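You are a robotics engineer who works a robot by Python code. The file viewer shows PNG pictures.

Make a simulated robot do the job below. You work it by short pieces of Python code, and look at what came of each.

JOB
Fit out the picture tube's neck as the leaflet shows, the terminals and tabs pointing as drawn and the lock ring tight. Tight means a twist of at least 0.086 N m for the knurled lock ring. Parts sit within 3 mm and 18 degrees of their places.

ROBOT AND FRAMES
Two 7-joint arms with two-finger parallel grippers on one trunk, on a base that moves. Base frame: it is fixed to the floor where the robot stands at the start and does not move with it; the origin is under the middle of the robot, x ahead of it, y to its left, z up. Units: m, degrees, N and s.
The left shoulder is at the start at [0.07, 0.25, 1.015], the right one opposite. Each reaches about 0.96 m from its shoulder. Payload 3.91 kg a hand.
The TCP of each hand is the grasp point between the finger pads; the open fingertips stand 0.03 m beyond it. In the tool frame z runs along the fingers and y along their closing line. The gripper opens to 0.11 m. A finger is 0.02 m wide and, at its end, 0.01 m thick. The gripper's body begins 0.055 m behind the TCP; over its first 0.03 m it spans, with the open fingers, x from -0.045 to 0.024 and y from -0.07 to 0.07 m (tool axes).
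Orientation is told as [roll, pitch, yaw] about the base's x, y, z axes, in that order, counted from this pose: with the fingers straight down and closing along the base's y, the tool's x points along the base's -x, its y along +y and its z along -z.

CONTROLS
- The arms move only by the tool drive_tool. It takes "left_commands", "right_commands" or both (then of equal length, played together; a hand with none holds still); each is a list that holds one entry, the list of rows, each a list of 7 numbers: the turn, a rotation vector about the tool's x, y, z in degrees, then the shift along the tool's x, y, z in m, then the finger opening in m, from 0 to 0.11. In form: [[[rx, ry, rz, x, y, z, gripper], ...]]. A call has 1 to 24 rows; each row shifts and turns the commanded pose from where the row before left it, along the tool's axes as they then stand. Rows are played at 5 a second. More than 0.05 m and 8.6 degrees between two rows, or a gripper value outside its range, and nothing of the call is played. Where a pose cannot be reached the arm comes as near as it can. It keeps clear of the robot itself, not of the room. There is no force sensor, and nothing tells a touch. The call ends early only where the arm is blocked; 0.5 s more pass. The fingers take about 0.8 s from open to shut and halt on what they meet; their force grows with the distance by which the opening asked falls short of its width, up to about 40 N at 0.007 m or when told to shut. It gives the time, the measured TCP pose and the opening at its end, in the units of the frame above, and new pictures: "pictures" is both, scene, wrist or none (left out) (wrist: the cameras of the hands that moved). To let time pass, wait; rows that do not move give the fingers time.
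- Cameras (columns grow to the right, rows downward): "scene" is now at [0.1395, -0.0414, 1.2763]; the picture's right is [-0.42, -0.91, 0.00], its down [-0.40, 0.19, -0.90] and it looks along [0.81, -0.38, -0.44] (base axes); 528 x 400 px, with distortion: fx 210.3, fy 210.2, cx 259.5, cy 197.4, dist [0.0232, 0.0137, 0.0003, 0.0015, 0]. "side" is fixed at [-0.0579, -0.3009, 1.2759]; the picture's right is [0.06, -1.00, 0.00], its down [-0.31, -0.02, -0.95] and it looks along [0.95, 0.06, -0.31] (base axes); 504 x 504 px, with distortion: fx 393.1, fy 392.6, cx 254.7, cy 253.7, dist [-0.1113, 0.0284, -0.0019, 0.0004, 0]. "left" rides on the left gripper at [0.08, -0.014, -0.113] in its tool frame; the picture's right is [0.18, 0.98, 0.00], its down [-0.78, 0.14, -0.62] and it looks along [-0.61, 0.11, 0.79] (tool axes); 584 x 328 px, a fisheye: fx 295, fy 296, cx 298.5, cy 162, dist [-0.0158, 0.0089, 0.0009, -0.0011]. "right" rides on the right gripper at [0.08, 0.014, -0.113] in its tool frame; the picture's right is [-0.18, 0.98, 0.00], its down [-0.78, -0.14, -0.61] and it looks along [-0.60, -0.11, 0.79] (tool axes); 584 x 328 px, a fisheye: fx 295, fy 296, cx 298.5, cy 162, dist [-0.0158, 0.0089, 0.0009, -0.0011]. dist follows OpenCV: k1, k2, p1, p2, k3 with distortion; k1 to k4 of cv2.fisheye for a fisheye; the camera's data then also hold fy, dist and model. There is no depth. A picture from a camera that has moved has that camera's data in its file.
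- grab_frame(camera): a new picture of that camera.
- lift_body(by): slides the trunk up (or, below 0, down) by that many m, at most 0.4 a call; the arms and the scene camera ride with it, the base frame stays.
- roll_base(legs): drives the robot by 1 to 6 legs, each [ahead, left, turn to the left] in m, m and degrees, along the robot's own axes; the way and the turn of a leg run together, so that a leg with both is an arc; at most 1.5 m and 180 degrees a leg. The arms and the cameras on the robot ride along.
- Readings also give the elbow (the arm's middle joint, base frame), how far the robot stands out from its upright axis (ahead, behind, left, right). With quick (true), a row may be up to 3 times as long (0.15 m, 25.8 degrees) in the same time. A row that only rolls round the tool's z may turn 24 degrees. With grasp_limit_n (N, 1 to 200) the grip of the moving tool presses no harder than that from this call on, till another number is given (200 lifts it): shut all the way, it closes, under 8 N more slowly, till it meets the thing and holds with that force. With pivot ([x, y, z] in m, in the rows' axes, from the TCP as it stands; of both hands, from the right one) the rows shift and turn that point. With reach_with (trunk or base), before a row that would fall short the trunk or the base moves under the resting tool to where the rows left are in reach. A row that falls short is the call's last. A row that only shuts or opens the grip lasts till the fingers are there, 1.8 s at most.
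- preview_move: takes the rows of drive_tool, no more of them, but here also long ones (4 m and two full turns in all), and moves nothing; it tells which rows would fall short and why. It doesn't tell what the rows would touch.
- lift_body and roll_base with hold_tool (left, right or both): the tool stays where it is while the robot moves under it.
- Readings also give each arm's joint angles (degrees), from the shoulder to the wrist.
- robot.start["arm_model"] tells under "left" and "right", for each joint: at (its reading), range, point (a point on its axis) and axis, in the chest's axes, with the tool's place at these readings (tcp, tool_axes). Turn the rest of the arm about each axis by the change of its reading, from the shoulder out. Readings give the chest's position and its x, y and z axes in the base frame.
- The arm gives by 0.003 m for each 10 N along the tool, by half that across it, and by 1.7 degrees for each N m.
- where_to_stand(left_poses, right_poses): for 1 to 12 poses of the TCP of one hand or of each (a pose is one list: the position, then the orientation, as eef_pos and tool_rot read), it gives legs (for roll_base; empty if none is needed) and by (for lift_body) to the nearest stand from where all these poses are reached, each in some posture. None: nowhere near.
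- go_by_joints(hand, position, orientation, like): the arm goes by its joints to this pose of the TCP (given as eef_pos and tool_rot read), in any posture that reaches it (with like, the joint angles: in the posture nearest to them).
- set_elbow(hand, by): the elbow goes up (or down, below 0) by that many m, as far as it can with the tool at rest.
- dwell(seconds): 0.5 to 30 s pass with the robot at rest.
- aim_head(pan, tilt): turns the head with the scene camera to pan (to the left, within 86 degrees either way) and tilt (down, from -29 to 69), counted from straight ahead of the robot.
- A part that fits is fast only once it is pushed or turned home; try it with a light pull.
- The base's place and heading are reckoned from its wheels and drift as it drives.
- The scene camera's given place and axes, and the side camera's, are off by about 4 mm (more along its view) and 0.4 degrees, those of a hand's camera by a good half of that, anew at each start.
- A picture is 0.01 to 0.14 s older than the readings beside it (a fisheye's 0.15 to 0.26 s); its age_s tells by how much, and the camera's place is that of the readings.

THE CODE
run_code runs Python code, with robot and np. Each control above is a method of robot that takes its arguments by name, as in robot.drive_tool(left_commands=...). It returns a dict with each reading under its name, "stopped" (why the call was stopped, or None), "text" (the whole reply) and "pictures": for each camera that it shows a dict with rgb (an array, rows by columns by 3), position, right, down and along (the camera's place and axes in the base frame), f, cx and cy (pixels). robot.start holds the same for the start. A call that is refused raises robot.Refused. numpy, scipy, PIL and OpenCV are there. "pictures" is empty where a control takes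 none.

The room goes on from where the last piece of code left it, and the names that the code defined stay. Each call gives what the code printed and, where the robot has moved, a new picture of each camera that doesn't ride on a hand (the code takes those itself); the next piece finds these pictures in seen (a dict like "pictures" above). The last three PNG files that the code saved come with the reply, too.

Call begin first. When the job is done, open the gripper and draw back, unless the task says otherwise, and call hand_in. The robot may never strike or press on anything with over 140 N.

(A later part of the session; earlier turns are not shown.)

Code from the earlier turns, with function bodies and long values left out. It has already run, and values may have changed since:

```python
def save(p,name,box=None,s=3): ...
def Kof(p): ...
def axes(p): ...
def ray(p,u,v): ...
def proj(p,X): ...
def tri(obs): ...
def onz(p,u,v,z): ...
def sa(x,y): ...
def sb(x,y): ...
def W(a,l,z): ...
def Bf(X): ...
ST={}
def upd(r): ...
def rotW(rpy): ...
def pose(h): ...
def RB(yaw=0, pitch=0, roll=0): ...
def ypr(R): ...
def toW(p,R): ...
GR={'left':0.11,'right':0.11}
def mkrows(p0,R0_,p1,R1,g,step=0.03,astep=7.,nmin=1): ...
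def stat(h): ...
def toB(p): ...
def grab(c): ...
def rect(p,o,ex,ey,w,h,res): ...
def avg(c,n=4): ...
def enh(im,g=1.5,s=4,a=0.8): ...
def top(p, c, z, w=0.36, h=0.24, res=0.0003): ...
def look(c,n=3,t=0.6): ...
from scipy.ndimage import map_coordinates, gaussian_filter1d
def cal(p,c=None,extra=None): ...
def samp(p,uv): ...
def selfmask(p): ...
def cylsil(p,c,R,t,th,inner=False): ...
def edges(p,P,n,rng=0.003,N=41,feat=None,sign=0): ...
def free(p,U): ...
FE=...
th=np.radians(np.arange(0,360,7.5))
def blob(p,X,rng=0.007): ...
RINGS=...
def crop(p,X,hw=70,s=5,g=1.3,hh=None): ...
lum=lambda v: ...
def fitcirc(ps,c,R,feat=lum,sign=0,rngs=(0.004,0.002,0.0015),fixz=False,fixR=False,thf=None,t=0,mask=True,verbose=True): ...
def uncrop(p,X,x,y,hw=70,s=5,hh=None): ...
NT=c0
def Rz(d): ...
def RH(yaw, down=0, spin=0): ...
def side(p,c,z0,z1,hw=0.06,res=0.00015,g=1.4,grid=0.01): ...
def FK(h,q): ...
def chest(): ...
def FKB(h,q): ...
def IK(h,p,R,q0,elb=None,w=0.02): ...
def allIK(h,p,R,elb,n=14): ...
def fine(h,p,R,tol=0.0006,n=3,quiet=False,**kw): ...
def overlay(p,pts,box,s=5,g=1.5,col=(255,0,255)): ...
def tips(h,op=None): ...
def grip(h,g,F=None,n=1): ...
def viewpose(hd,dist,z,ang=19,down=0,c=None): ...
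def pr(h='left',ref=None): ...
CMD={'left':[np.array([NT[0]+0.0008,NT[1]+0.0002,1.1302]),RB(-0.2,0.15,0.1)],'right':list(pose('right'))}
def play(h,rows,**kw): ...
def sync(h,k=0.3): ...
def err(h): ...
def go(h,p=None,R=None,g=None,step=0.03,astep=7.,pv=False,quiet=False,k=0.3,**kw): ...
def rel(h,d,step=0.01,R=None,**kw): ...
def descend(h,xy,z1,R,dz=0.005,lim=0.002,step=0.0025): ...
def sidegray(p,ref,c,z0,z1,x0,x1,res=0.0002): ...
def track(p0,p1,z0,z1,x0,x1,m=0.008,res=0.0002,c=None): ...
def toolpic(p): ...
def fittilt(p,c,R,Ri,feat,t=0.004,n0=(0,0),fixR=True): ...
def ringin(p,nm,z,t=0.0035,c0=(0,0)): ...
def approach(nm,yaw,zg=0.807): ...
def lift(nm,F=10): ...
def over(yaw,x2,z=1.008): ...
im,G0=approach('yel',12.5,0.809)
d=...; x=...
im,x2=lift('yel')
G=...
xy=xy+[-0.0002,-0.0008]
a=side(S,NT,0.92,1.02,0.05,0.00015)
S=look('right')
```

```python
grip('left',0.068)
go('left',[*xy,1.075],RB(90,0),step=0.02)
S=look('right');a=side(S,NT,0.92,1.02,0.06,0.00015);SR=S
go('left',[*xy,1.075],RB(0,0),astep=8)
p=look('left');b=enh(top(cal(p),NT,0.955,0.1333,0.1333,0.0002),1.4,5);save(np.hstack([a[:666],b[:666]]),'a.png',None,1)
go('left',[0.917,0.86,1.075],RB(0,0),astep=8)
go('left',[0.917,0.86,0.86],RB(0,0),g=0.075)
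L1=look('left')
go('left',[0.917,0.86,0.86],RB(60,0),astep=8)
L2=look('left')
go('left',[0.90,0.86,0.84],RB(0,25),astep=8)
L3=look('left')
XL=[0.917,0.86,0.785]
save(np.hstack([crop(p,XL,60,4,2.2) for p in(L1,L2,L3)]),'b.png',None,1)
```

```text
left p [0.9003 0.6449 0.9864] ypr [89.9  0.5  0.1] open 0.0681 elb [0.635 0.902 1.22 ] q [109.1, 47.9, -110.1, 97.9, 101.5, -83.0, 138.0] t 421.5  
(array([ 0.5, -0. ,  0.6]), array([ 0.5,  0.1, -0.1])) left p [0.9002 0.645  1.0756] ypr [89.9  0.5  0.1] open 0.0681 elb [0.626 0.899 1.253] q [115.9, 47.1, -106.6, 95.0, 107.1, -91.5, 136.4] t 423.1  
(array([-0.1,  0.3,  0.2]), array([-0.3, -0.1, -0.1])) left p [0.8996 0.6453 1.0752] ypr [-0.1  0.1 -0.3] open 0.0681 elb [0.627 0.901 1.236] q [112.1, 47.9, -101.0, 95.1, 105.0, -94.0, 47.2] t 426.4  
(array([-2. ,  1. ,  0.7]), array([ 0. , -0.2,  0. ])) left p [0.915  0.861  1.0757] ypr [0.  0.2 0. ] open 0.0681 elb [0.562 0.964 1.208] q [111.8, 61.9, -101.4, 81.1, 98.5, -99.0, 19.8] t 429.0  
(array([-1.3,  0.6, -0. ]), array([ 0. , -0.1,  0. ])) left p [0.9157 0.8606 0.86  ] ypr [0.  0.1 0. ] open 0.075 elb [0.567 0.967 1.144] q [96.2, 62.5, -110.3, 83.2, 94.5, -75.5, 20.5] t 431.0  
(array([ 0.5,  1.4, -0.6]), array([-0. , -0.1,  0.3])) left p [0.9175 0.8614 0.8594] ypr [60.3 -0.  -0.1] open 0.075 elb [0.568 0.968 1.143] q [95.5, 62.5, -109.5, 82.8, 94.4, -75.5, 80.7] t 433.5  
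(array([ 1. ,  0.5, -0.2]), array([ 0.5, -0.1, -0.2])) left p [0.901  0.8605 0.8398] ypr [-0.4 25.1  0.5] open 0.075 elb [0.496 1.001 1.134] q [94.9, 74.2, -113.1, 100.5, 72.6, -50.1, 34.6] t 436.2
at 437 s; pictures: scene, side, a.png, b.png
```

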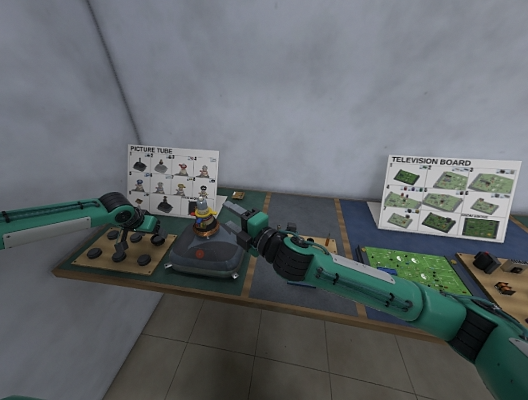

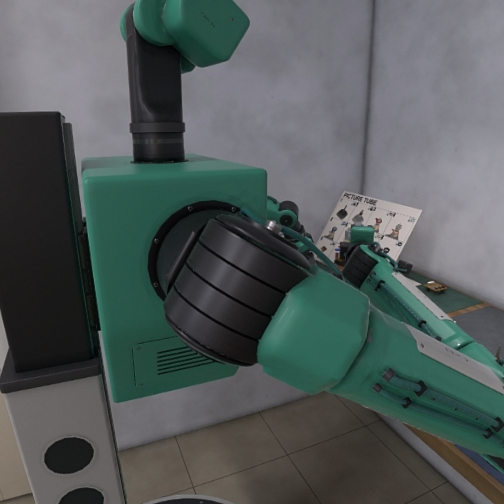

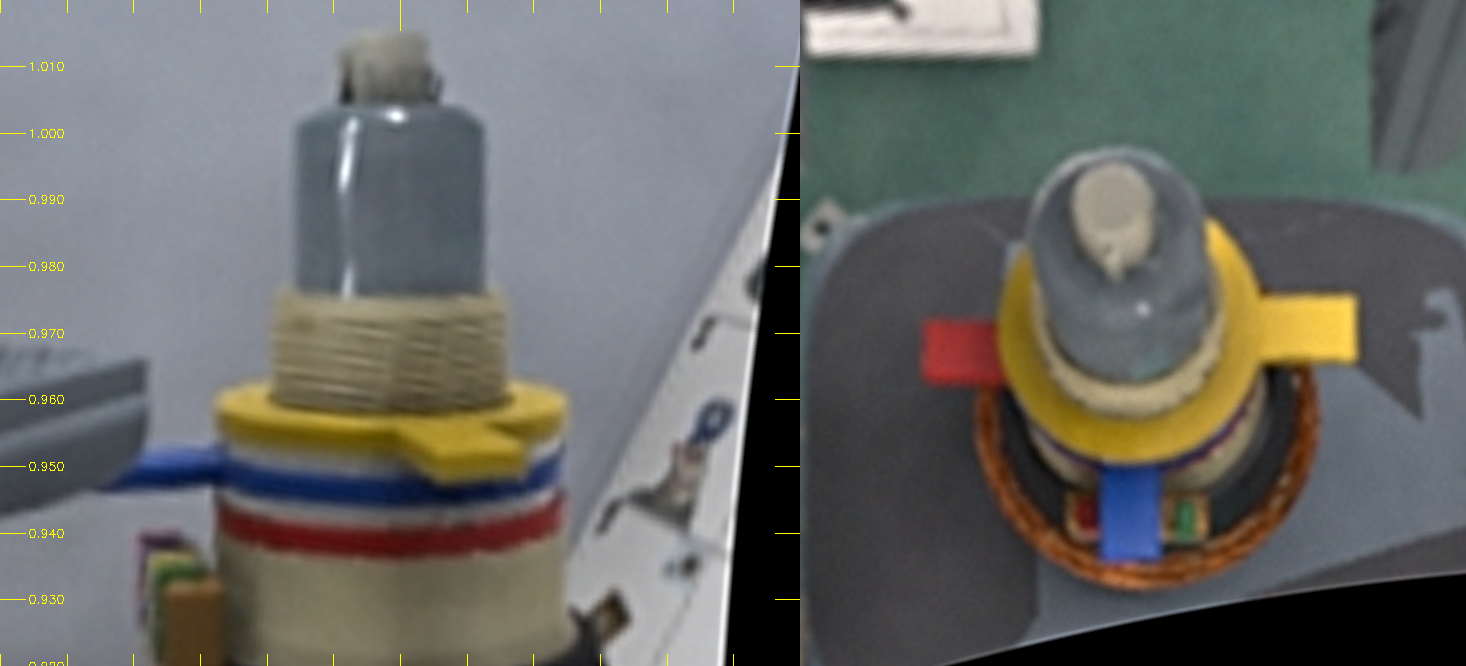

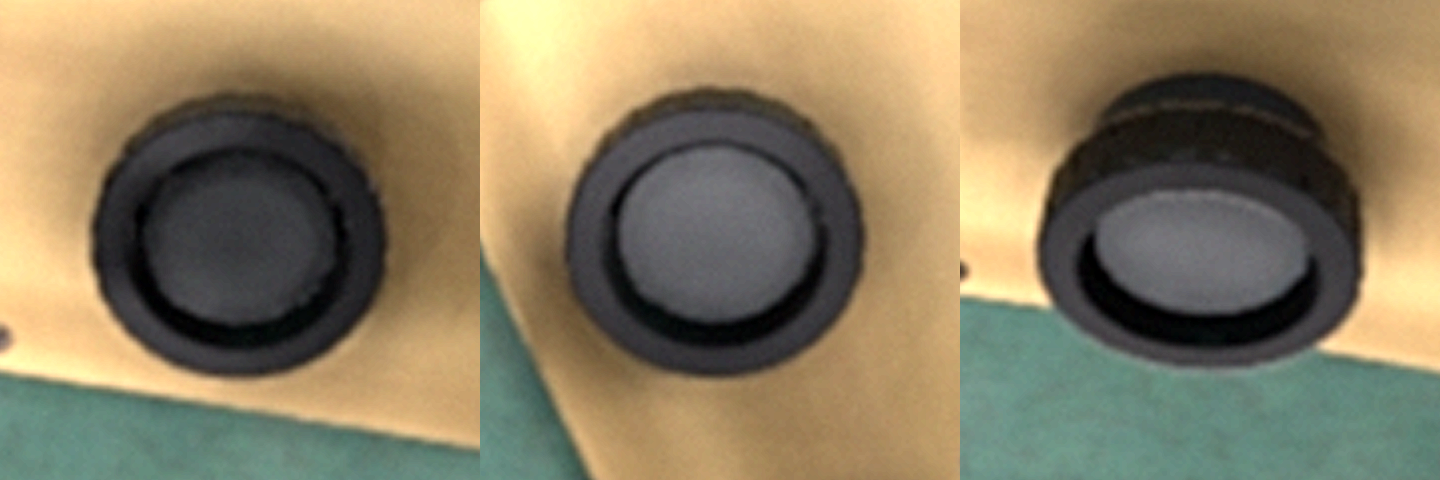

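```python
def farhalf(p,c,w=100):
    d=np.array(c)-p['position'];a=np.degrees(np.arctan2(d[1],d[0]));return np.radians(a+np.arange(-w,w+1,5.))
LC,LR=fitcirc([L1,L2,L3],[0.917,0.86,0.793],0.0255,feat=lambda v:np.log(v[...,0]+v[...,1]+20),sign=1,thf=lambda p,c:farhalf(p,c,90),mask=False)
# near lower edge in L3
p=cal(L3);pts=[np.array([LC[0]-LR*0.985,LC[1]-LR*0.14,LC[2]-h]) for h in(0,0.005,0.01,0.012,0.015,0.02,0.025)]
pts+=[LC+LR*np.array([np.cos(t),np.sin(t),0]) for t in th]
u=proj(p,LC)[0];save(overlay(L3,pts,(u[0]-55,u[1]-60,u[0]+55,u[1]+40),8,2.5),'a.png',None,1)
```

```text
circle [0.9171 0.8596 0.7921] R 0.0235 [(37, 0.41), (32, 0.56), (37, 0.29)]
at 437 s; pictures: a.png
```

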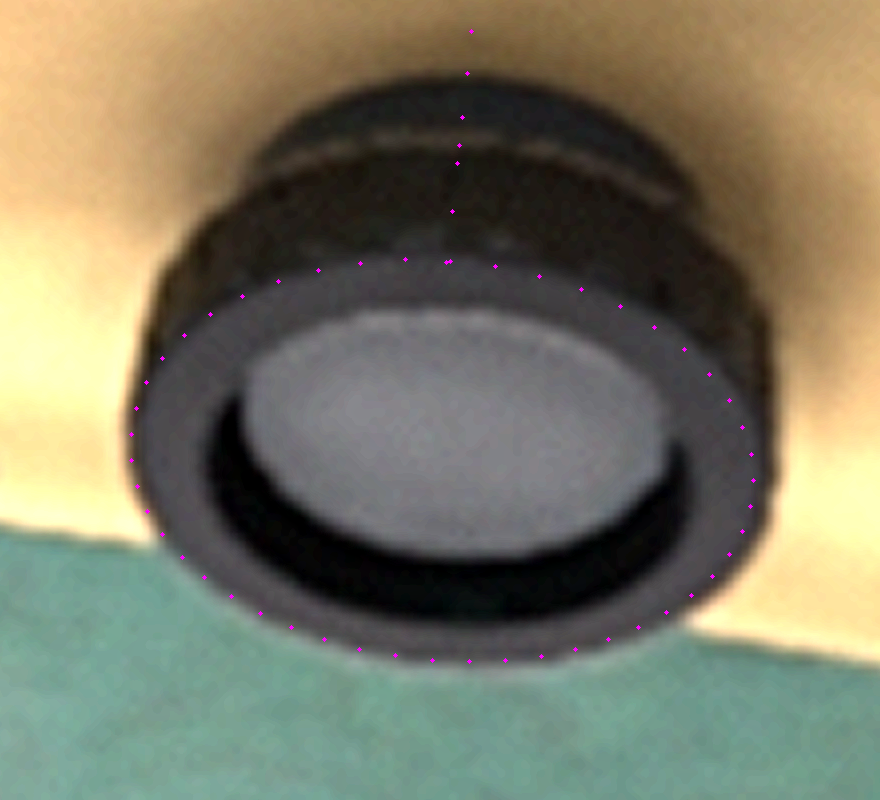

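```python
go('left',[LC[0],LC[1],0.845],RB(25,0),astep=8,g=0.066)
go('left',[LC[0],LC[1],0.8135],RB(25,0),step=0.008,k=0)
fl=lambda v:np.log(v[...,0]+v[...,1]+20)
def lockin(G,z=-0.021):
    q=toolpic(G);return fitcirc([q],[0,0,z],0.024,feat=fl,sign=1,fixz=True,t=0.012,mask=False,rngs=(0.004,0.002,0.0015))[0]
G0=look('left');c=lockin(G0)
if np.hypot(c[0],c[1]-0.0007)>0.001:
    rel('left',Rz(25)@np.array([c[0],c[1]-0.0007,0])*0.7);G0=look('left');c=lockin(G0)
stat('left')
grip('left',0.0,10);G1=look('left');lockin(G1)
rel('left',[0,0,0.012],step=0.001);rel('left',[0,0,0.02],step=0.005);G2=look('left');stat('left')
save(np.hstack([overlay(p,[],(200,20,400,220),2.5,2) for p in(G0,G1,G2)]),'a.png',None,1)
```

```text
(array([ 0.2, -0.9, -0.6]), array([0.1, 0. , 0. ])) left p [0.9172 0.8587 0.8444] ypr [25.  -0.   0.1] open 0.066 elb [0.576 0.964 1.142] q [95.7, 61.6, -112.4, 82.5, 94.7, -73.0, 45.7] t 438.3  
(array([-1.3,  0.9, -0.4]), array([0.1, 0. , 0. ])) left p [0.9158 0.8605 0.8131] ypr [25.  -0.   0.1] open 0.066 elb [0.577 0.961 1.13 ] q [92.3, 60.9, -112.3, 81.2, 94.1, -70.0, 45.3] t 439.6  
circle [-0.0002  0.0002 -0.021 ] R 0.0242 [(44, 0.2)]
left p [0.9173 0.8592 0.8139] ypr [25.  -0.   0.1] open 0.066 elb [0.577 0.961 1.13 ] q [92.3, 60.8, -112.3, 81.1, 94.2, -70.0, 45.3] t 440.2  
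left p [0.917  0.8598 0.8142] ypr [25.  -0.  -0.1] open 0.0483 elb [0.577 0.959 1.132] q [92.2, 61.0, -112.1, 81.1, 94.3, -70.0, 45.1] t 442.5  
circle [-0.0005  0.0009 -0.021 ] R 0.0244 [(43, 0.28)]
left p [0.9166 0.8599 0.8454] ypr [24.9 -0.  -0.1] open 0.0483 elb [0.572 0.961 1.139] q [95.2, 61.9, -111.8, 82.4, 94.8, -73.0, 45.3] t 447.6
at 448 s; pictures: scene, side, a.png
```

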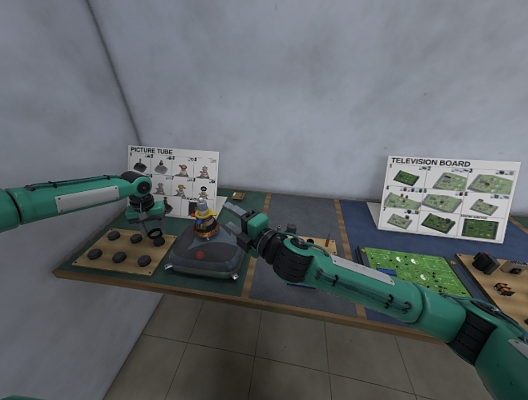

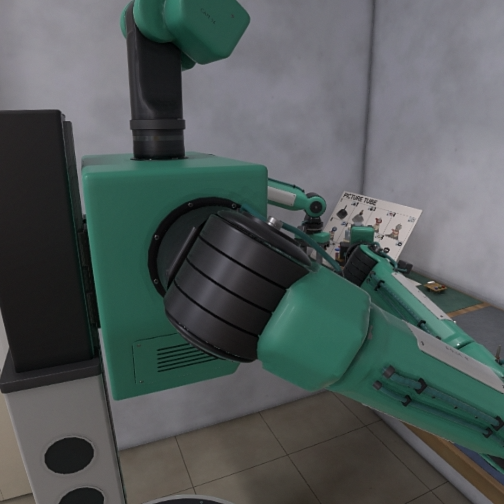

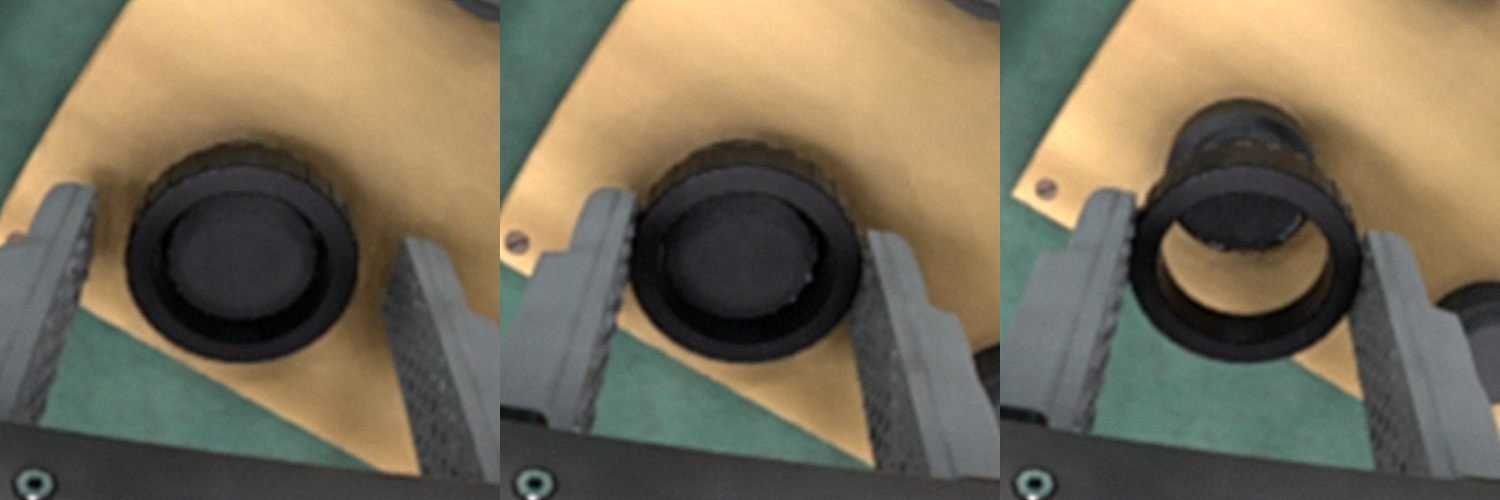

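```python
CMD['right']=list(pose('right'))
pp,R=viewpose(75,0.26,0.975);go('right',pp,R,step=0.01)
S=look('right',4);save(side(S,NT,0.94,1.0,0.035,0.00007),'a.png',None,1)
go('left',[0.915,0.86,1.075],RB(25,0),step=0.025)
xy,G=over(105,np.array([-0.0005,0.0007]),1.016)
```

```text
(array([-0.4,  2.2, -0.3]), array([-0.2,  0.1, -0. ])) right p [0.8296 0.5343 0.9887] ypr [146.   -0.  -89.8] open 0.0595 elb [0.666 0.017 0.908] q [54.0, 17.4, -74.7, 111.6, -7.1, -31.7, -28.2] t 448.5  
(array([-0.5, -2.4, -1.4]), array([-0.2, -0.1, -0.1])) left p [0.9145 0.8576 1.0736] ypr [24.9 -0.  -0.2] open 0.0483 elb [0.559 0.96  1.213] q [114.9, 61.4, -105.4, 81.0, 100.5, -98.0, 44.6] t 451.5  
(array([-2.2,  2.2,  1.5]), array([-0.1,  0.1, -0. ])) left p [0.8976 0.6476 1.0765] ypr [105.   -0.1   0.1] open 0.0483 elb [0.624 0.899 1.253] q [116.3, 47.4, -106.9, 95.3, 107.5, -91.3, 151.4] t 454.4  
(array([ 0.3, -0.2, -2.7]), array([-0. ,  0.1, -0.1])) left p [0.9002 0.6451 1.0473] ypr [104.9  -0.    0.1] open 0.0483 elb [0.629 0.899 1.246] q [114.5, 47.4, -108.5, 96.3, 106.1, -88.3, 151.8] t 455.6  
(array([-0.1,  0.9, -0.4]), array([ 0. , -0. , -0.1])) left p [0.8998 0.6463 1.0156] ypr [104.9  -0.    0. ] open 0.0483 elb [0.632 0.904 1.235] q [111.6, 48.0, -109.1, 97.3, 103.8, -85.6, 152.2] t 457.8
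at 459 s; pictures: scene, side, a.png, b.png
```

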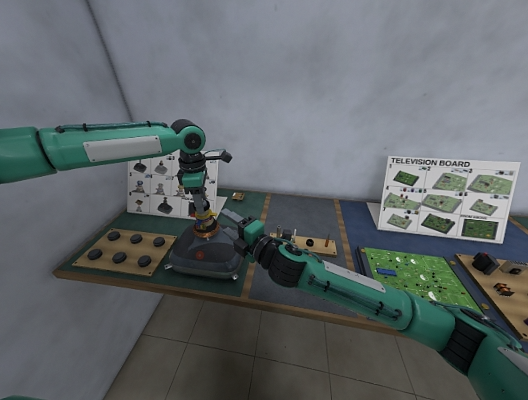

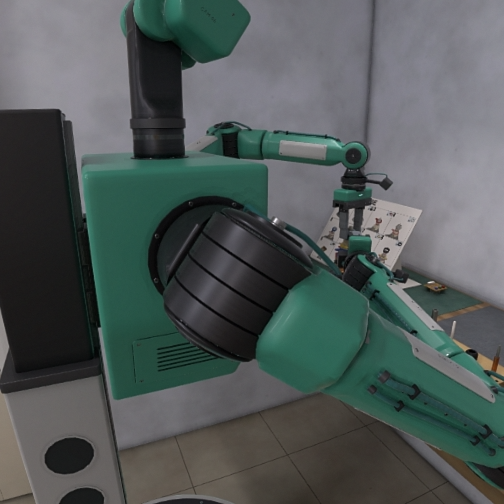

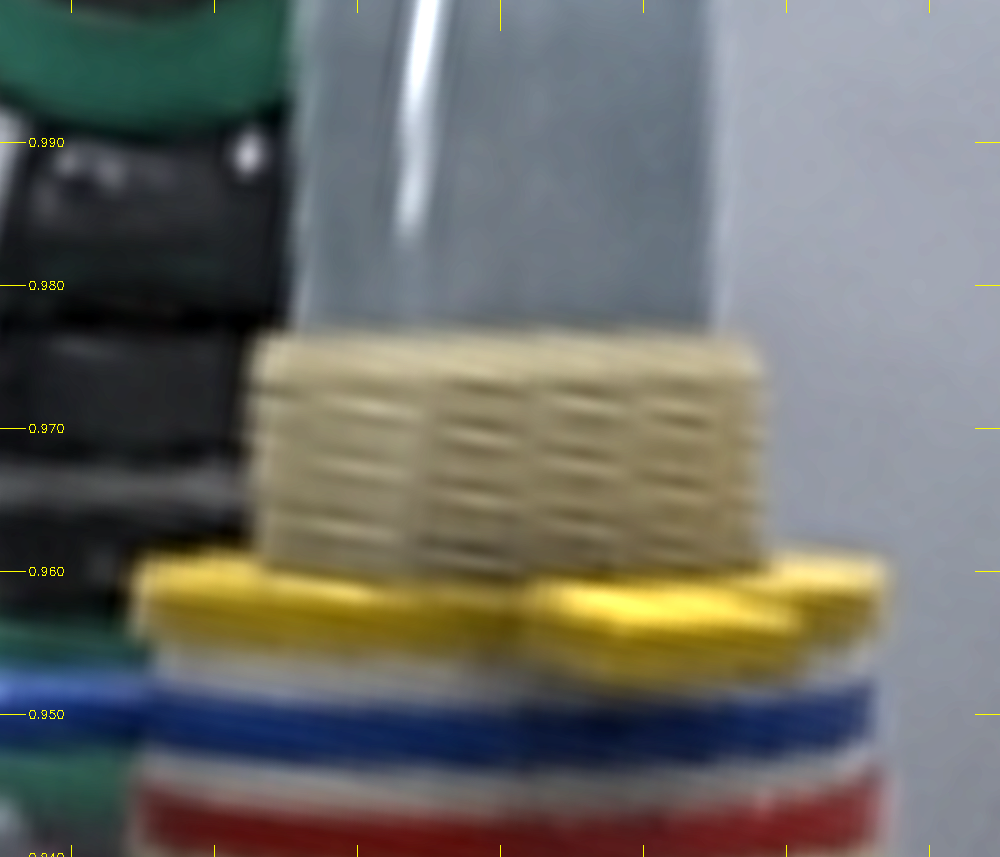

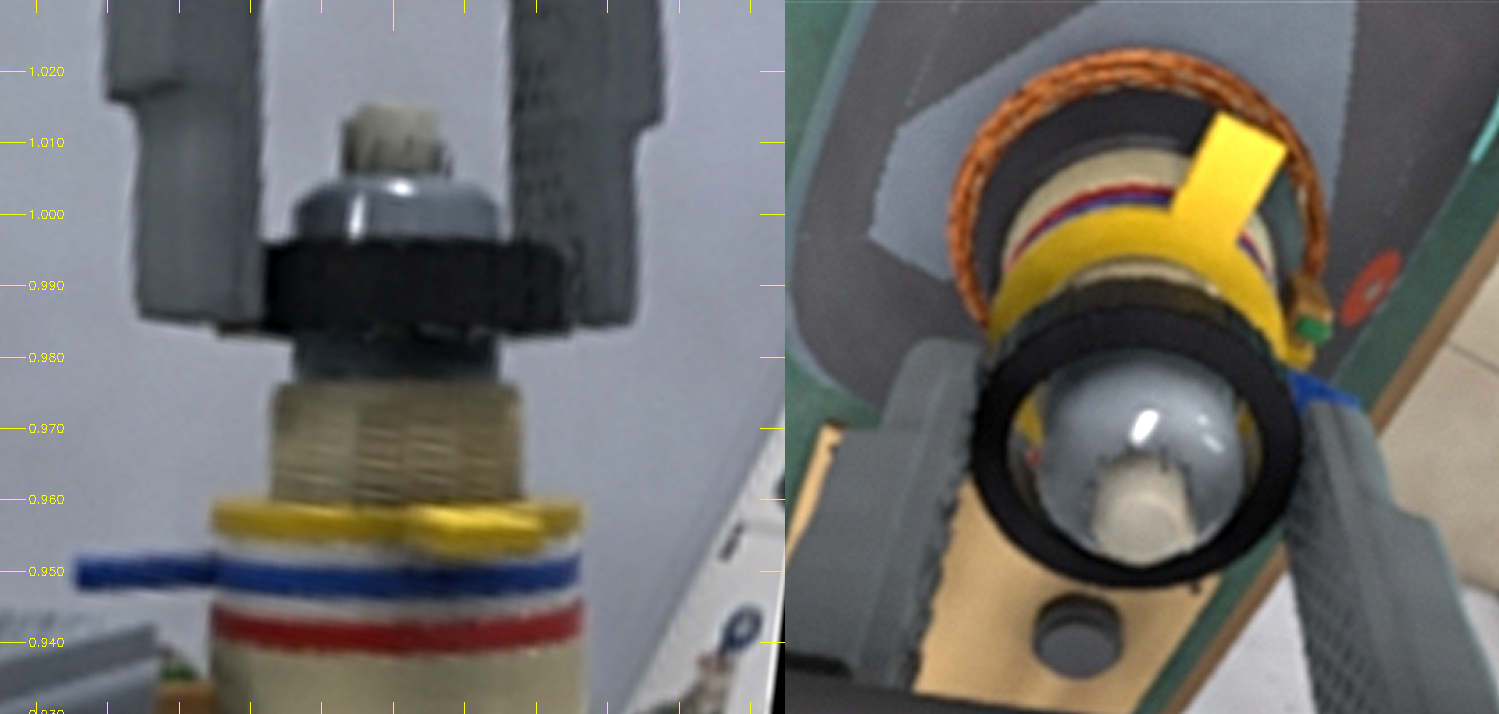

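```python
q=toolpic(G)
cy,_=fitcirc([q],[0,0,0.9595-1.0155],0.026,feat=FE['yel'],sign=-1,fixz=True,fixR=True,mask=False,thf=lambda p,c:np.radians(np.r_[np.arange(120,146,3.),np.arange(182,245,3.)]),rngs=(0.003,0.002))
cc,_=fitcirc([q],[0,0,0.8925-1.0155],0.0435,feat=lambda v:v[...,0]-v[...,2],fixz=True,mask=False,thf=lambda p,c:np.radians(np.arange(100,261,4.)),sign=-1,rngs=(0.004,0.002))
print('spigot',onz(q,200+(1143-785)/3.57,528/3.57,1.0155-1.0155)*1e3)
ci,_=fitcirc([q],[0,0,-0.0195],0.018,feat=fl,sign=-1,fixz=True,mask=False,thf=lambda p,c:np.radians(np.arange(60,301,5.)),rngs=(0.002,0.0015))
```

```text
circle [-0.0015  0.0005 -0.056 ] R 0.026 [(30, 0.33)]
circle [ 0.0001  0.0014 -0.123 ] R 0.0438 [(41, 0.17)]
spigot [-2.7938  1.5126  0.    ]
circle [-0.0007  0.0006 -0.0195] R 0.0185 [(46, 0.37)]
at 459 s; pictures: none, as the robot has not moved
```

```python
xy=xy+[-0.0001,-0.0008]
def lockz(S,x0=-0.008,x1=0.008,z0=0.955,z1=1.003):
    a=sidegray(S,S,NT,z0,z1,x0,x1,0.0001).mean(2).mean(1);zz=z1-(np.arange(len(a))+.5)*0.0001
    dark=np.percentile(a,10);m=a<dark+0.35*(np.percentile(a,75)-dark)
    from scipy.ndimage import label
    l,n=label(m);k=np.argmax([(l==i+1).sum() for i in range(n)])+1;i=np.where(l==k)[0]
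    return round(zz[i[0]],4),round(zz[i[-1]],4)
for z in np.arange(1.013,1.0015,-0.0015):
    go('left',[*xy,z],RB(105,0),k=0,quiet=True,step=0.001);S=look('right',2,0.5);e=err('left');print('%.4f'%z,e,lockz(S))
    if e[0][2]>1.8: break
G=look('left')
save(np.hstack([side(S,NT,0.93,1.03,0.055,0.00014)[:714],overlay(G,[],(200,0,400,200),3.57,1.6)[:714]]),'a.png',None,1)
```

```text
1.0130 (array([ 0.5, -0.4, -1.1]), array([ 0. ,  0. , -0.1])) (np.float64(0.9928), np.float64(0.9758))
1.0115 (array([-0.4,  0.3, -0.8]), array([ 0. ,  0. , -0.1])) (np.float64(0.9913), np.float64(0.9741))
1.0100 (array([ 0.7, -0.5, -0.3]), array([ 0. ,  0. , -0.1])) (np.float64(0.99), np.float64(0.972))
1.0085 (array([-0.1, -0.6, -0.3]), array([ 0. ,  0. , -0.1])) (np.float64(0.988), np.float64(0.9704))
1.0070 (array([ 0.5,  0.1, -1.1]), array([ 0. ,  0. , -0.1])) (np.float64(0.9857), np.float64(0.9684))
1.0055 (array([-0. , -0.1, -1.3]), array([ 0. ,  0. , -0.1])) (np.float64(0.9843), np.float64(0.965))
1.0040 (array([ 0.5,  0.9, -0.6]), array([ 0. ,  0. , -0.1])) (np.float64(0.9826), np.float64(0.9597))
1.0025 (array([ 0.6,  0.4, -1.1]), array([ 0. ,  0. , -0.1])) (np.float64(0.9812), np.float64(0.9596))
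at 470 s; pictures: scene, side, a.png
```

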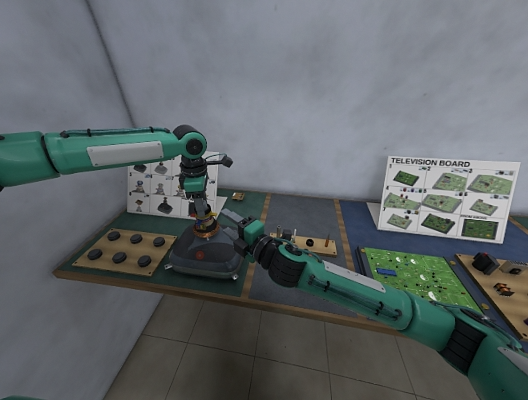

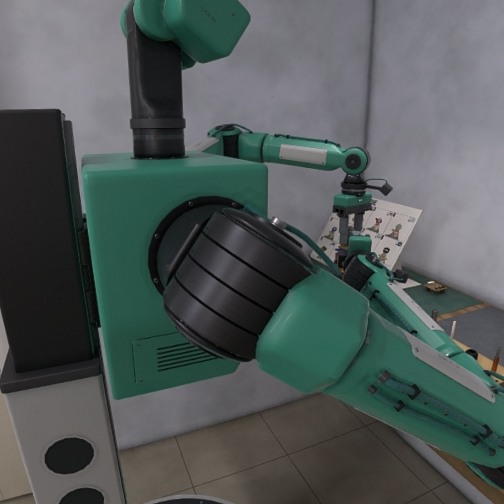

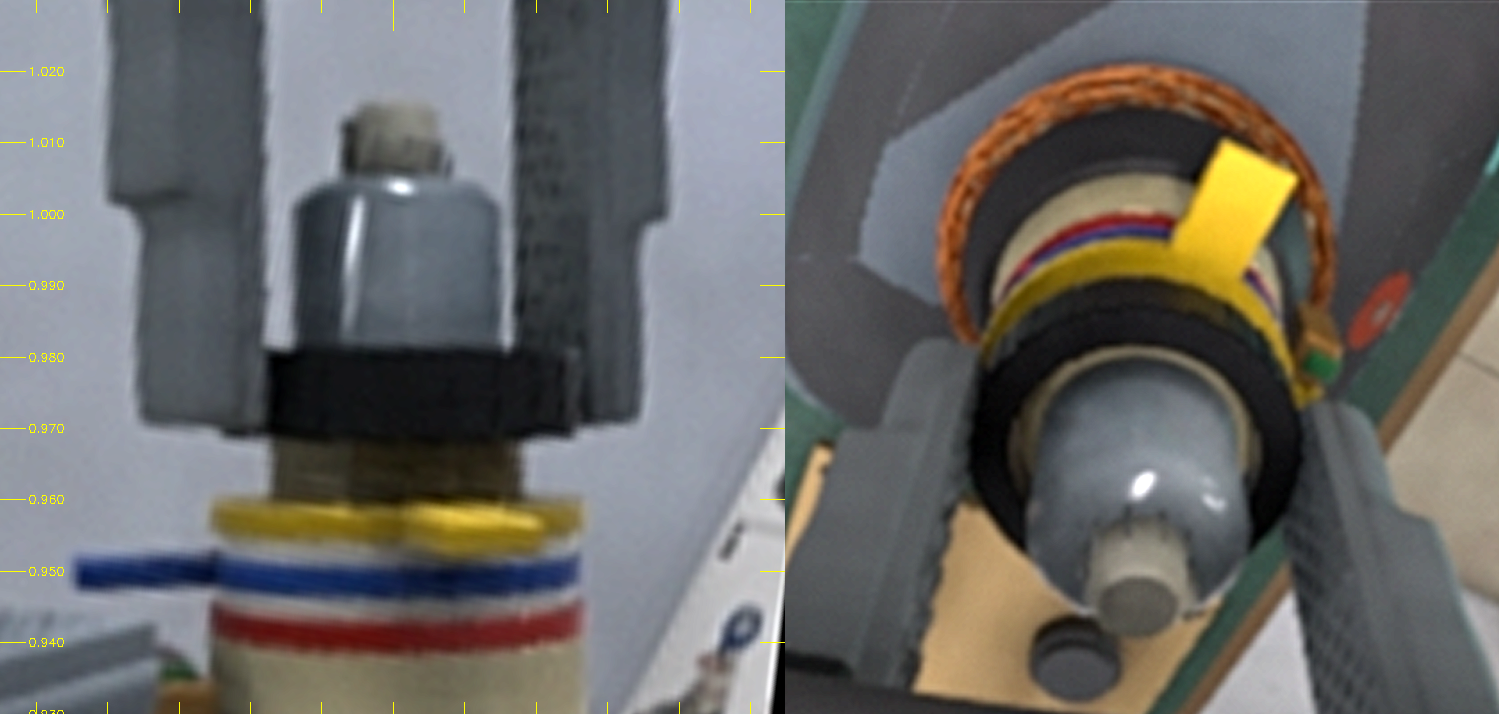

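```python
def locktop(S,x0=-0.002,x1=0.01):
    a=sidegray(S,S,NT,0.962,0.998,x0,x1,0.0001).mean(2).mean(1);zz=0.998-(np.arange(len(a))+.5)*0.0001
    g=gaussian_filter1d(a,4,order=1);return round(float(zz[g.argmin()]),4)
print(locktop(S));t0=locktop(S)-CMD['left'][0][2]
for z in np.arange(1.0015,0.991,-0.001):
    go('left',[*xy,z],RB(105,0),k=0,quiet=True,step=0.001);S=look('right',2,0.5);e=err('left');lag=locktop(S)-z-t0;print('%.4f'%z,e,locktop(S),round(lag*1e3,1))
    if lag>0.0014: break
G=look('left')
save(np.hstack([side(S,NT,0.93,1.03,0.055,0.00014)[:714],overlay(G,[],(200,0,400,200),3.57,1.6)[:714]]),'a.png',None,1)
```

```text
0.9815
1.0015 (array([-0.1, -0.4, -0.4]), array([ 0. ,  0. , -0.1])) 0.9807 0.2
1.0005 (array([-0.1,  1. , -0.7]), array([ 0. ,  0. , -0.1])) 0.9788 -0.7
0.9995 (array([-0. ,  1. ,  0.3]), array([ 0. ,  0. , -0.1])) 0.978 -0.5
0.9985 (array([-0.1,  1. ,  1.3]), array([ 0. ,  0. , -0.1])) 0.978 0.5
0.9975 (array([-0.1,  1. ,  2.3]), array([-0. ,  0.1, -0.1])) 0.978 1.5
at 475 s; pictures: scene, side, a.png
```

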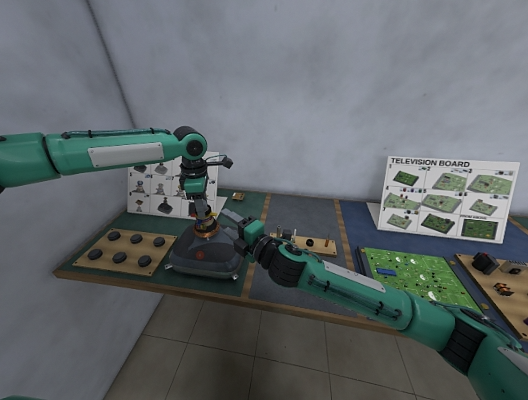

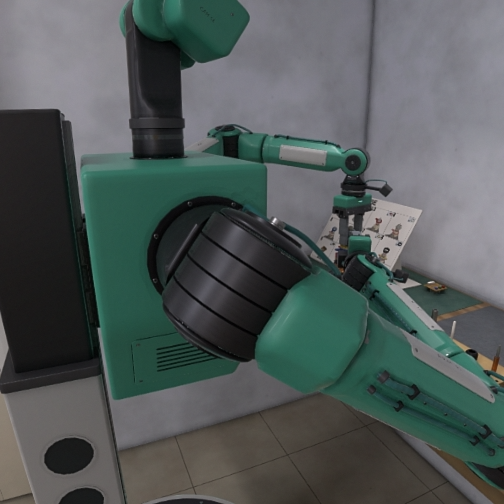

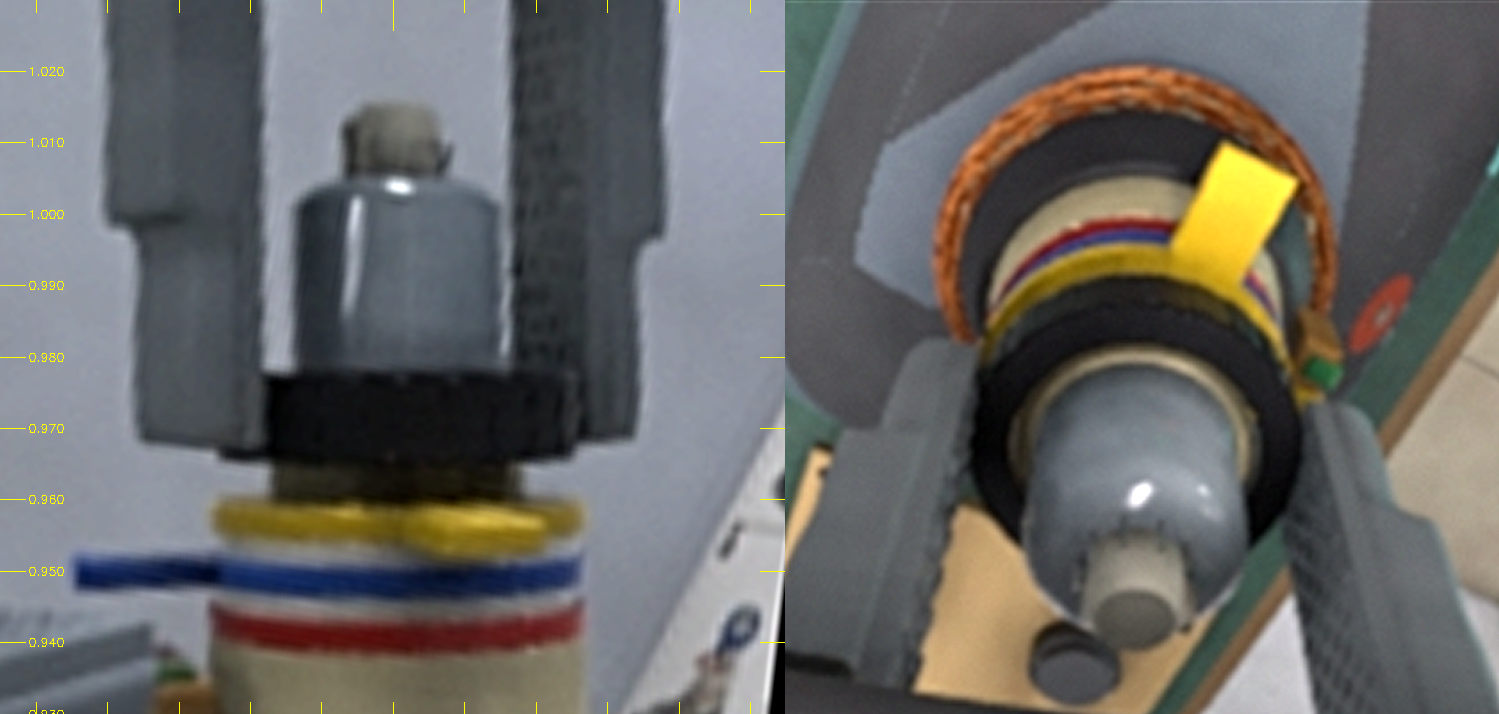

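```python
YAW=105.;AX=xy+(Rz(105)@np.array([-0.0006,0,0]))[:2];OFF=np.array([-0.0006,0,0]);print(AX)
def turn(dyaw,dz,astep=8.,**kw):
    global YAW
    n=int(np.ceil(abs(dyaw)/astep));p,R=CMD['left'];z0=p[2];rows=[]
    for i in range(1,n+1):
        y=YAW+dyaw*i/n;p1=np.array([*(AX-(Rz(y)@OFF)[:2]),z0+dz*i/n]);R1=RB(y,0)
        rows+=mkrows(p,R,p1,R1,GR['left'],0.05,8.5);p,R=p1,R1
    YAW+=dyaw;return play('left',rows,**kw)
def tabs(G,z=0.955):
    return enh(top(cal(G),NT,z,0.12,0.12,0.0003),1.5,4)
go('left',[*xy,0.9985],RB(105,0),k=0,quiet=True,grasp_limit_n=5)
ims=[];ims2=[]
for k in range(3):
    turn(-100,-0.00055);S=look('right',2,0.5);G=look('left',2,0.5)
    print(YAW,'%.4f'%CMD['left'][0][2],err('left'),locktop(S),ST['left_opening'],ST['left_joint angles'])
    ims.append(side(S,NT,0.93,1.0,0.06,0.0003));ims2.append(tabs(G))
save(np.vstack([np.hstack(ims),np.hstack(ims2)]),'a.png',None,1.2)
```

```text
[0.8999 0.644 ]
5.0 0.9980 (array([1.1, 0.4, 0.4]), array([-0. ,  0.1,  0.4])) 0.9652 0.048 [106.6, 48.6, -104.7, 97.5, 100.4, -86.6, 53.4]
-95.0 0.9974 (array([-0.4, -0.2, -1. ]), array([ 0.1, -0. ,  0.1])) 0.977 0.048 [103.3, 49.1, -100.3, 97.9, 98.3, -88.6, -46.0]
-195.0 0.9968 (array([1. , 1.1, 0.1]), array([0.4, 0.2, 0.1])) 0.9639 0.048 [101.6, 49.2, -97.4, 97.8, 97.3, -90.7, -145.9]
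at 488 s; pictures: scene, side, a.png
```

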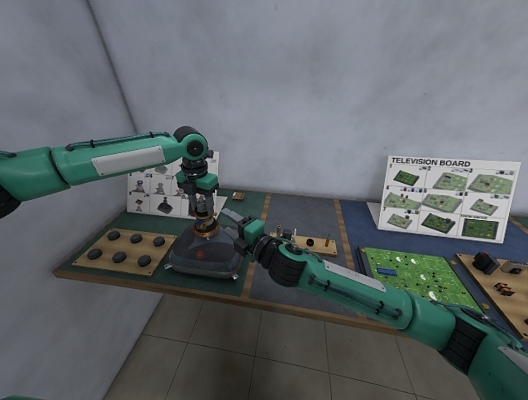

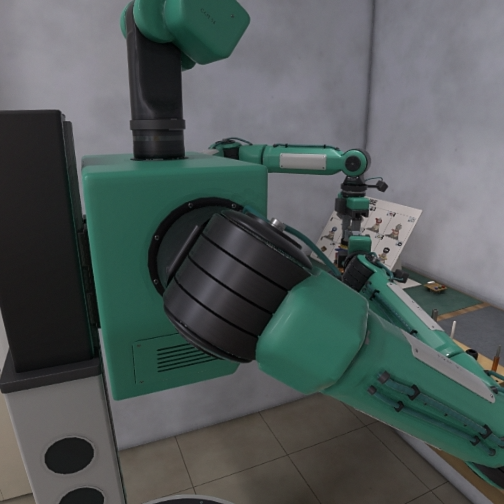

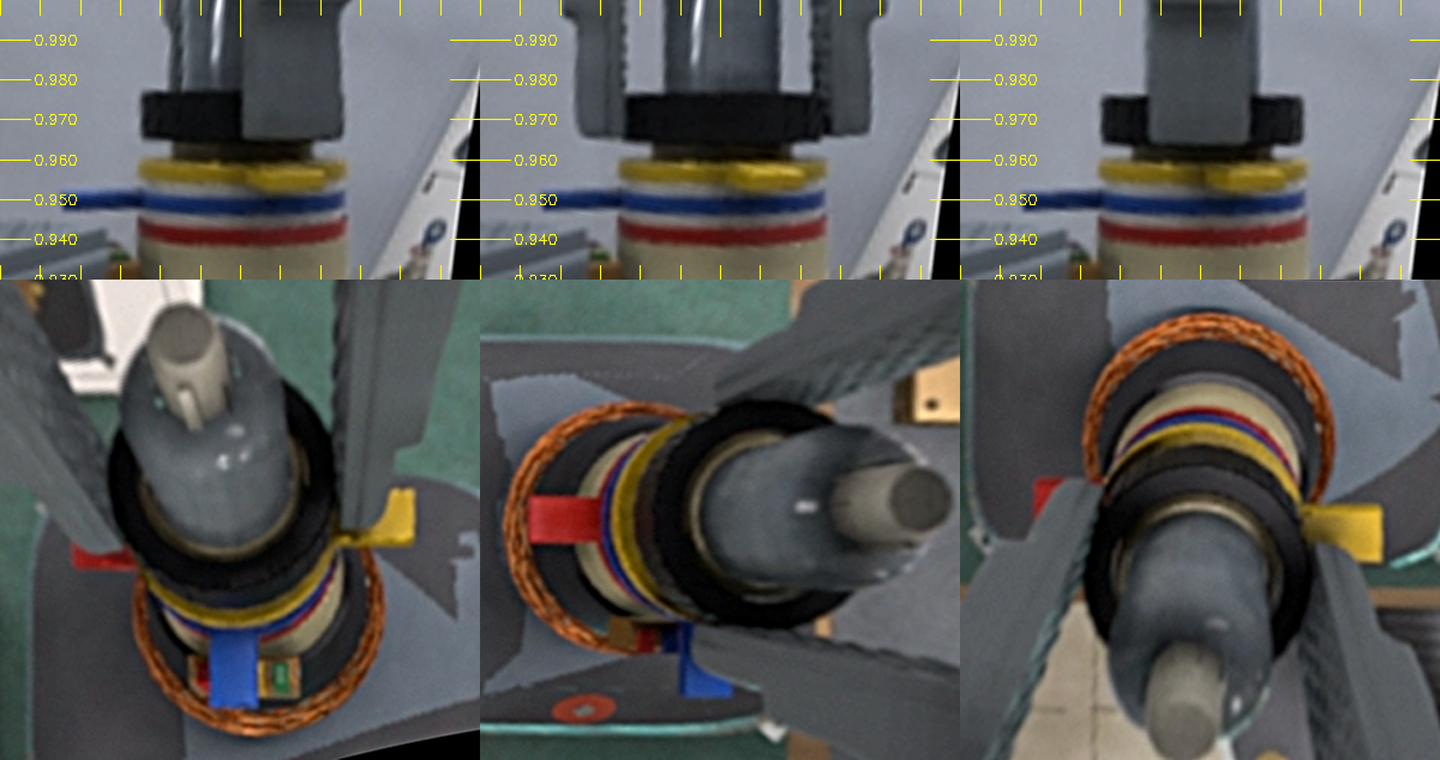

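```python
def regrip(yaw,F=4,ztop=None):
    global YAW,OFF
    grip('left',0.066);OFF=np.zeros(3)
    S=look('right',2,0.5);zt=ztop
    go('left',[*AX,zt+0.024],None,k=0,quiet=True)
    turn(yaw-YAW,0,astep=8.4)
    S=look('right',2,0.5);zt=locktop(S);print('top',zt)
    go('left',[*AX,zt+0.023],None,k=0,quiet=True)
    G=look('left',2,0.5);c=lockc(G)
    grip('left',0.0,F,n=2);return S,G
def lockc(G,z=-0.0225):
    q=toolpic(G);return fitcirc([q],[0,0,z],0.0185,feat=fl,sign=-1,fixz=True,mask=False,thf=lambda p,c:np.radians(np.arange(95,266,5.)),rngs=(0.002,0.0015))[0]
S,G=regrip(105,4,0.9763)
ims=[side(S,NT,0.93,1.0,0.06,0.0003)];ims2=[tabs(G)]
for k in range(2):
    turn(-200 if k==0 else -100,-0.0011 if k==0 else -0.00055);S=look('right',2,0.5);G=look('left',2,0.5)
    print(YAW,'%.4f'%CMD['left'][0][2],err('left'),locktop(S),ST['left_opening'],ST['left_joint angles'])
    ims.append(side(S,NT,0.93,1.0,0.06,0.0003));ims2.append(tabs(G))
save(np.vstack([np.hstack(ims),np.hstack(ims2)]),'a.png',None,1.2)
```

```text
left p [0.8999 0.6436 0.9982] ypr [165.3  -0.1   0. ] open 0.0662 elb [0.636 0.91  1.184] q [101.5, 49.5, -97.2, 98.1, 97.3, -90.2, -145.6] t 489.0  
top 0.976
circle [-0.0004  0.0005 -0.0225] R 0.0185 [(35, 0.22)]
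left p [0.9004 0.6442 0.9993] ypr [105.2   0.1  -0.1] open 0.048 elb [0.635 0.904 1.231] q [110.9, 47.7, -110.5, 97.9, 102.9, -83.5, 153.0] t 501.9  
-95.0 0.9979 (array([0.3, 0.7, 1.2]), array([-0. , -0. ,  0.1])) 0.9748 0.0478 [103.1, 49.2, -100.0, 97.9, 98.2, -88.7, -46.1]
-195.0 0.9973 (array([0.4, 0.9, 1.7]), array([0.1, 0.3, 0.1])) 0.9665 0.0481 [101.0, 49.3, -96.3, 97.6, 97.2, -91.1, -146.0]
at 513 s; pictures: scene, side, a.png
```

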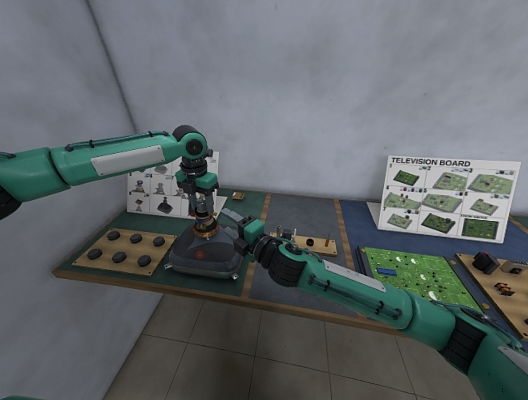

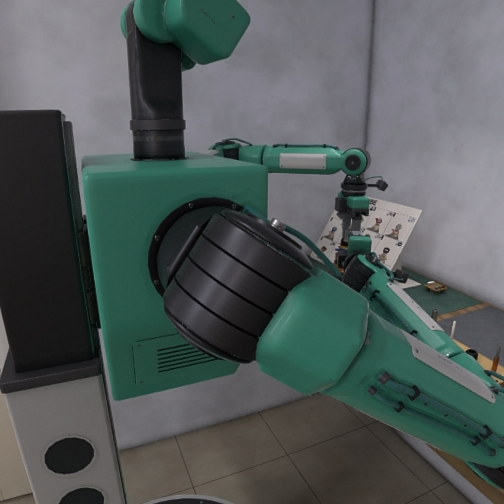

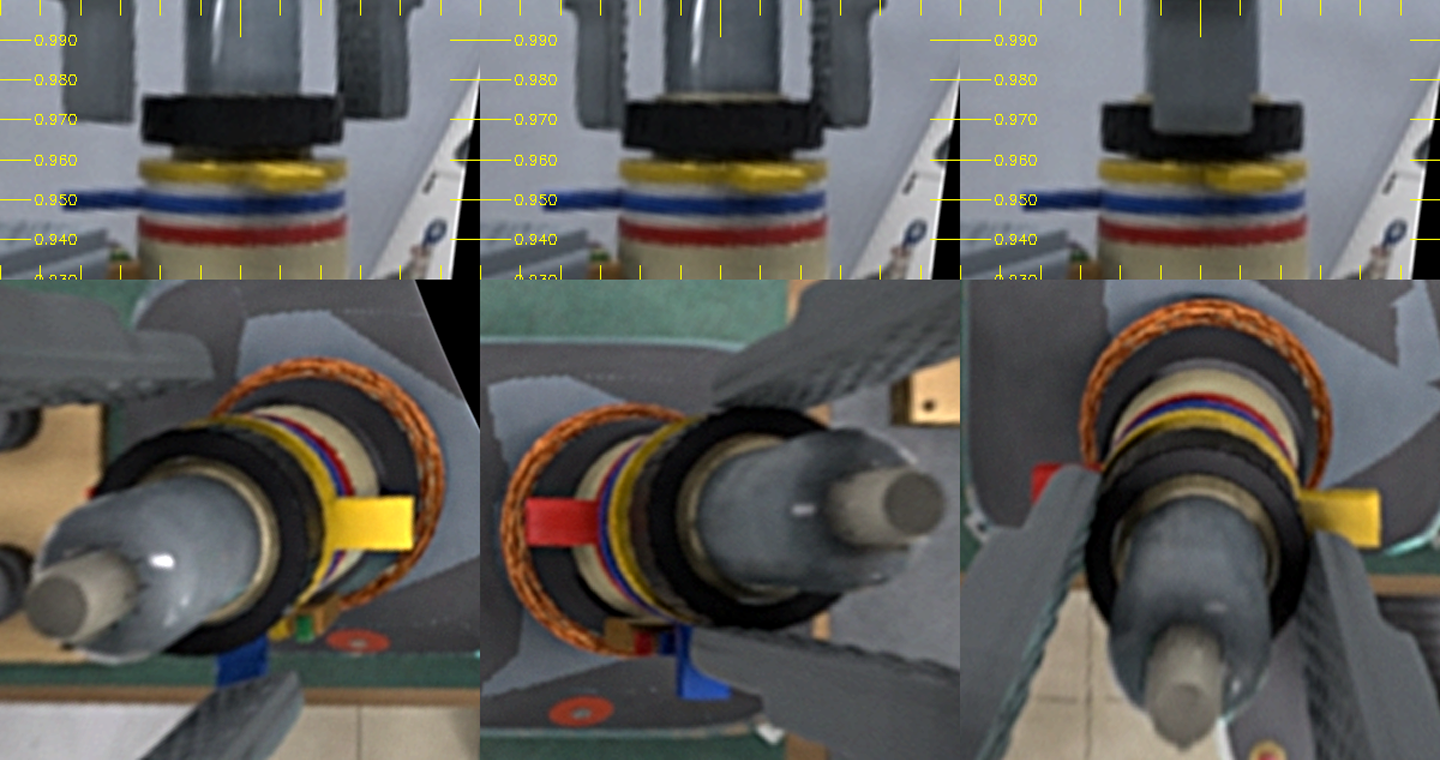

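```python
def rot(S):
    n=track(SREF,S,1.006,1.018,-0.008,0.008,0.003)[0]
    y=track(SREF,S,0.9515,0.958,0.0,0.023,0.006)[0];c=track(SREF,S,0.872,0.892,-0.015,0.015,0.006)
    return 'neck',n.round(1),'yellow deg',round(np.degrees((y[0])/54),1),'yoke deg',round(np.degrees(c[0][0]/52),1),c[1]
SREF=None
S,G=regrip(105,4,0.9742);SREF=S
ims=[];ims2=[]
for k,dy in enumerate([-100,-100,-100]):
    turn(dy,dy/360*0.002);S=look('right',2,0.5);G=look('left',2,0.5)
    print(YAW,'%.4f'%CMD['left'][0][2],err('left'),locktop(S),ST['left_opening'],rot(S))
    ims.append(side(S,NT,0.93,1.0,0.06,0.0003));ims2.append(tabs(G))
    if abs(rot(S)[3])>3: break
save(np.vstack([np.hstack(ims),np.hstack(ims2)]),'a.png',None,1.2)
save(side(S,NT,0.86,1.0,0.06,0.00014),'b.png',None,1)
```

```text
left p [0.9008 0.6436 1.    ] ypr [165.   -0.3  -0.1] open 0.0659 elb [0.639 0.91  1.183] q [101.1, 49.4, -96.3, 97.8, 96.9, -90.9, -145.9] t 514.2  
top 0.974
circle [-0.001   0.0002 -0.0225] R 0.0182 [(35, 0.2)]
left p [0.901  0.6436 1.0001] ypr [104.9   0.3   0. ] open 0.0482 elb [0.636 0.897 1.228] q [110.6, 47.6, -110.1, 97.6, 102.8, -83.9, 152.8] t 527.6  
5.0 0.9964 (array([0.2, 0.6, 2.9]), array([ 0.2,  0.5, -0.2])) 0.9664 0.0482 ('neck', array([ 2.8, -2.8]), 'yellow deg', np.float64(-0.3), 'yoke deg', np.float64(0.2), 0.978)
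-95.0 0.9959 (array([0.5, 0.6, 3. ]), array([0.2, 0.1, 0. ])) 0.9729 0.0481 ('neck', array([ 0. , -0.1]), 'yellow deg', np.float64(0.1), 'yoke deg', np.float64(0.1), 0.988)
-195.0 0.9953 (array([ 0.2, -0.8,  2. ]), array([ 0.2,  0.4, -0.1])) 0.9652 0.048 ('neck', array([-2.4,  0.5]), 'yellow deg', np.float64(-0.1), 'yoke deg', np.float64(0.3), 0.976)
at 539 s; pictures: scene, side, a.png, b.png
```

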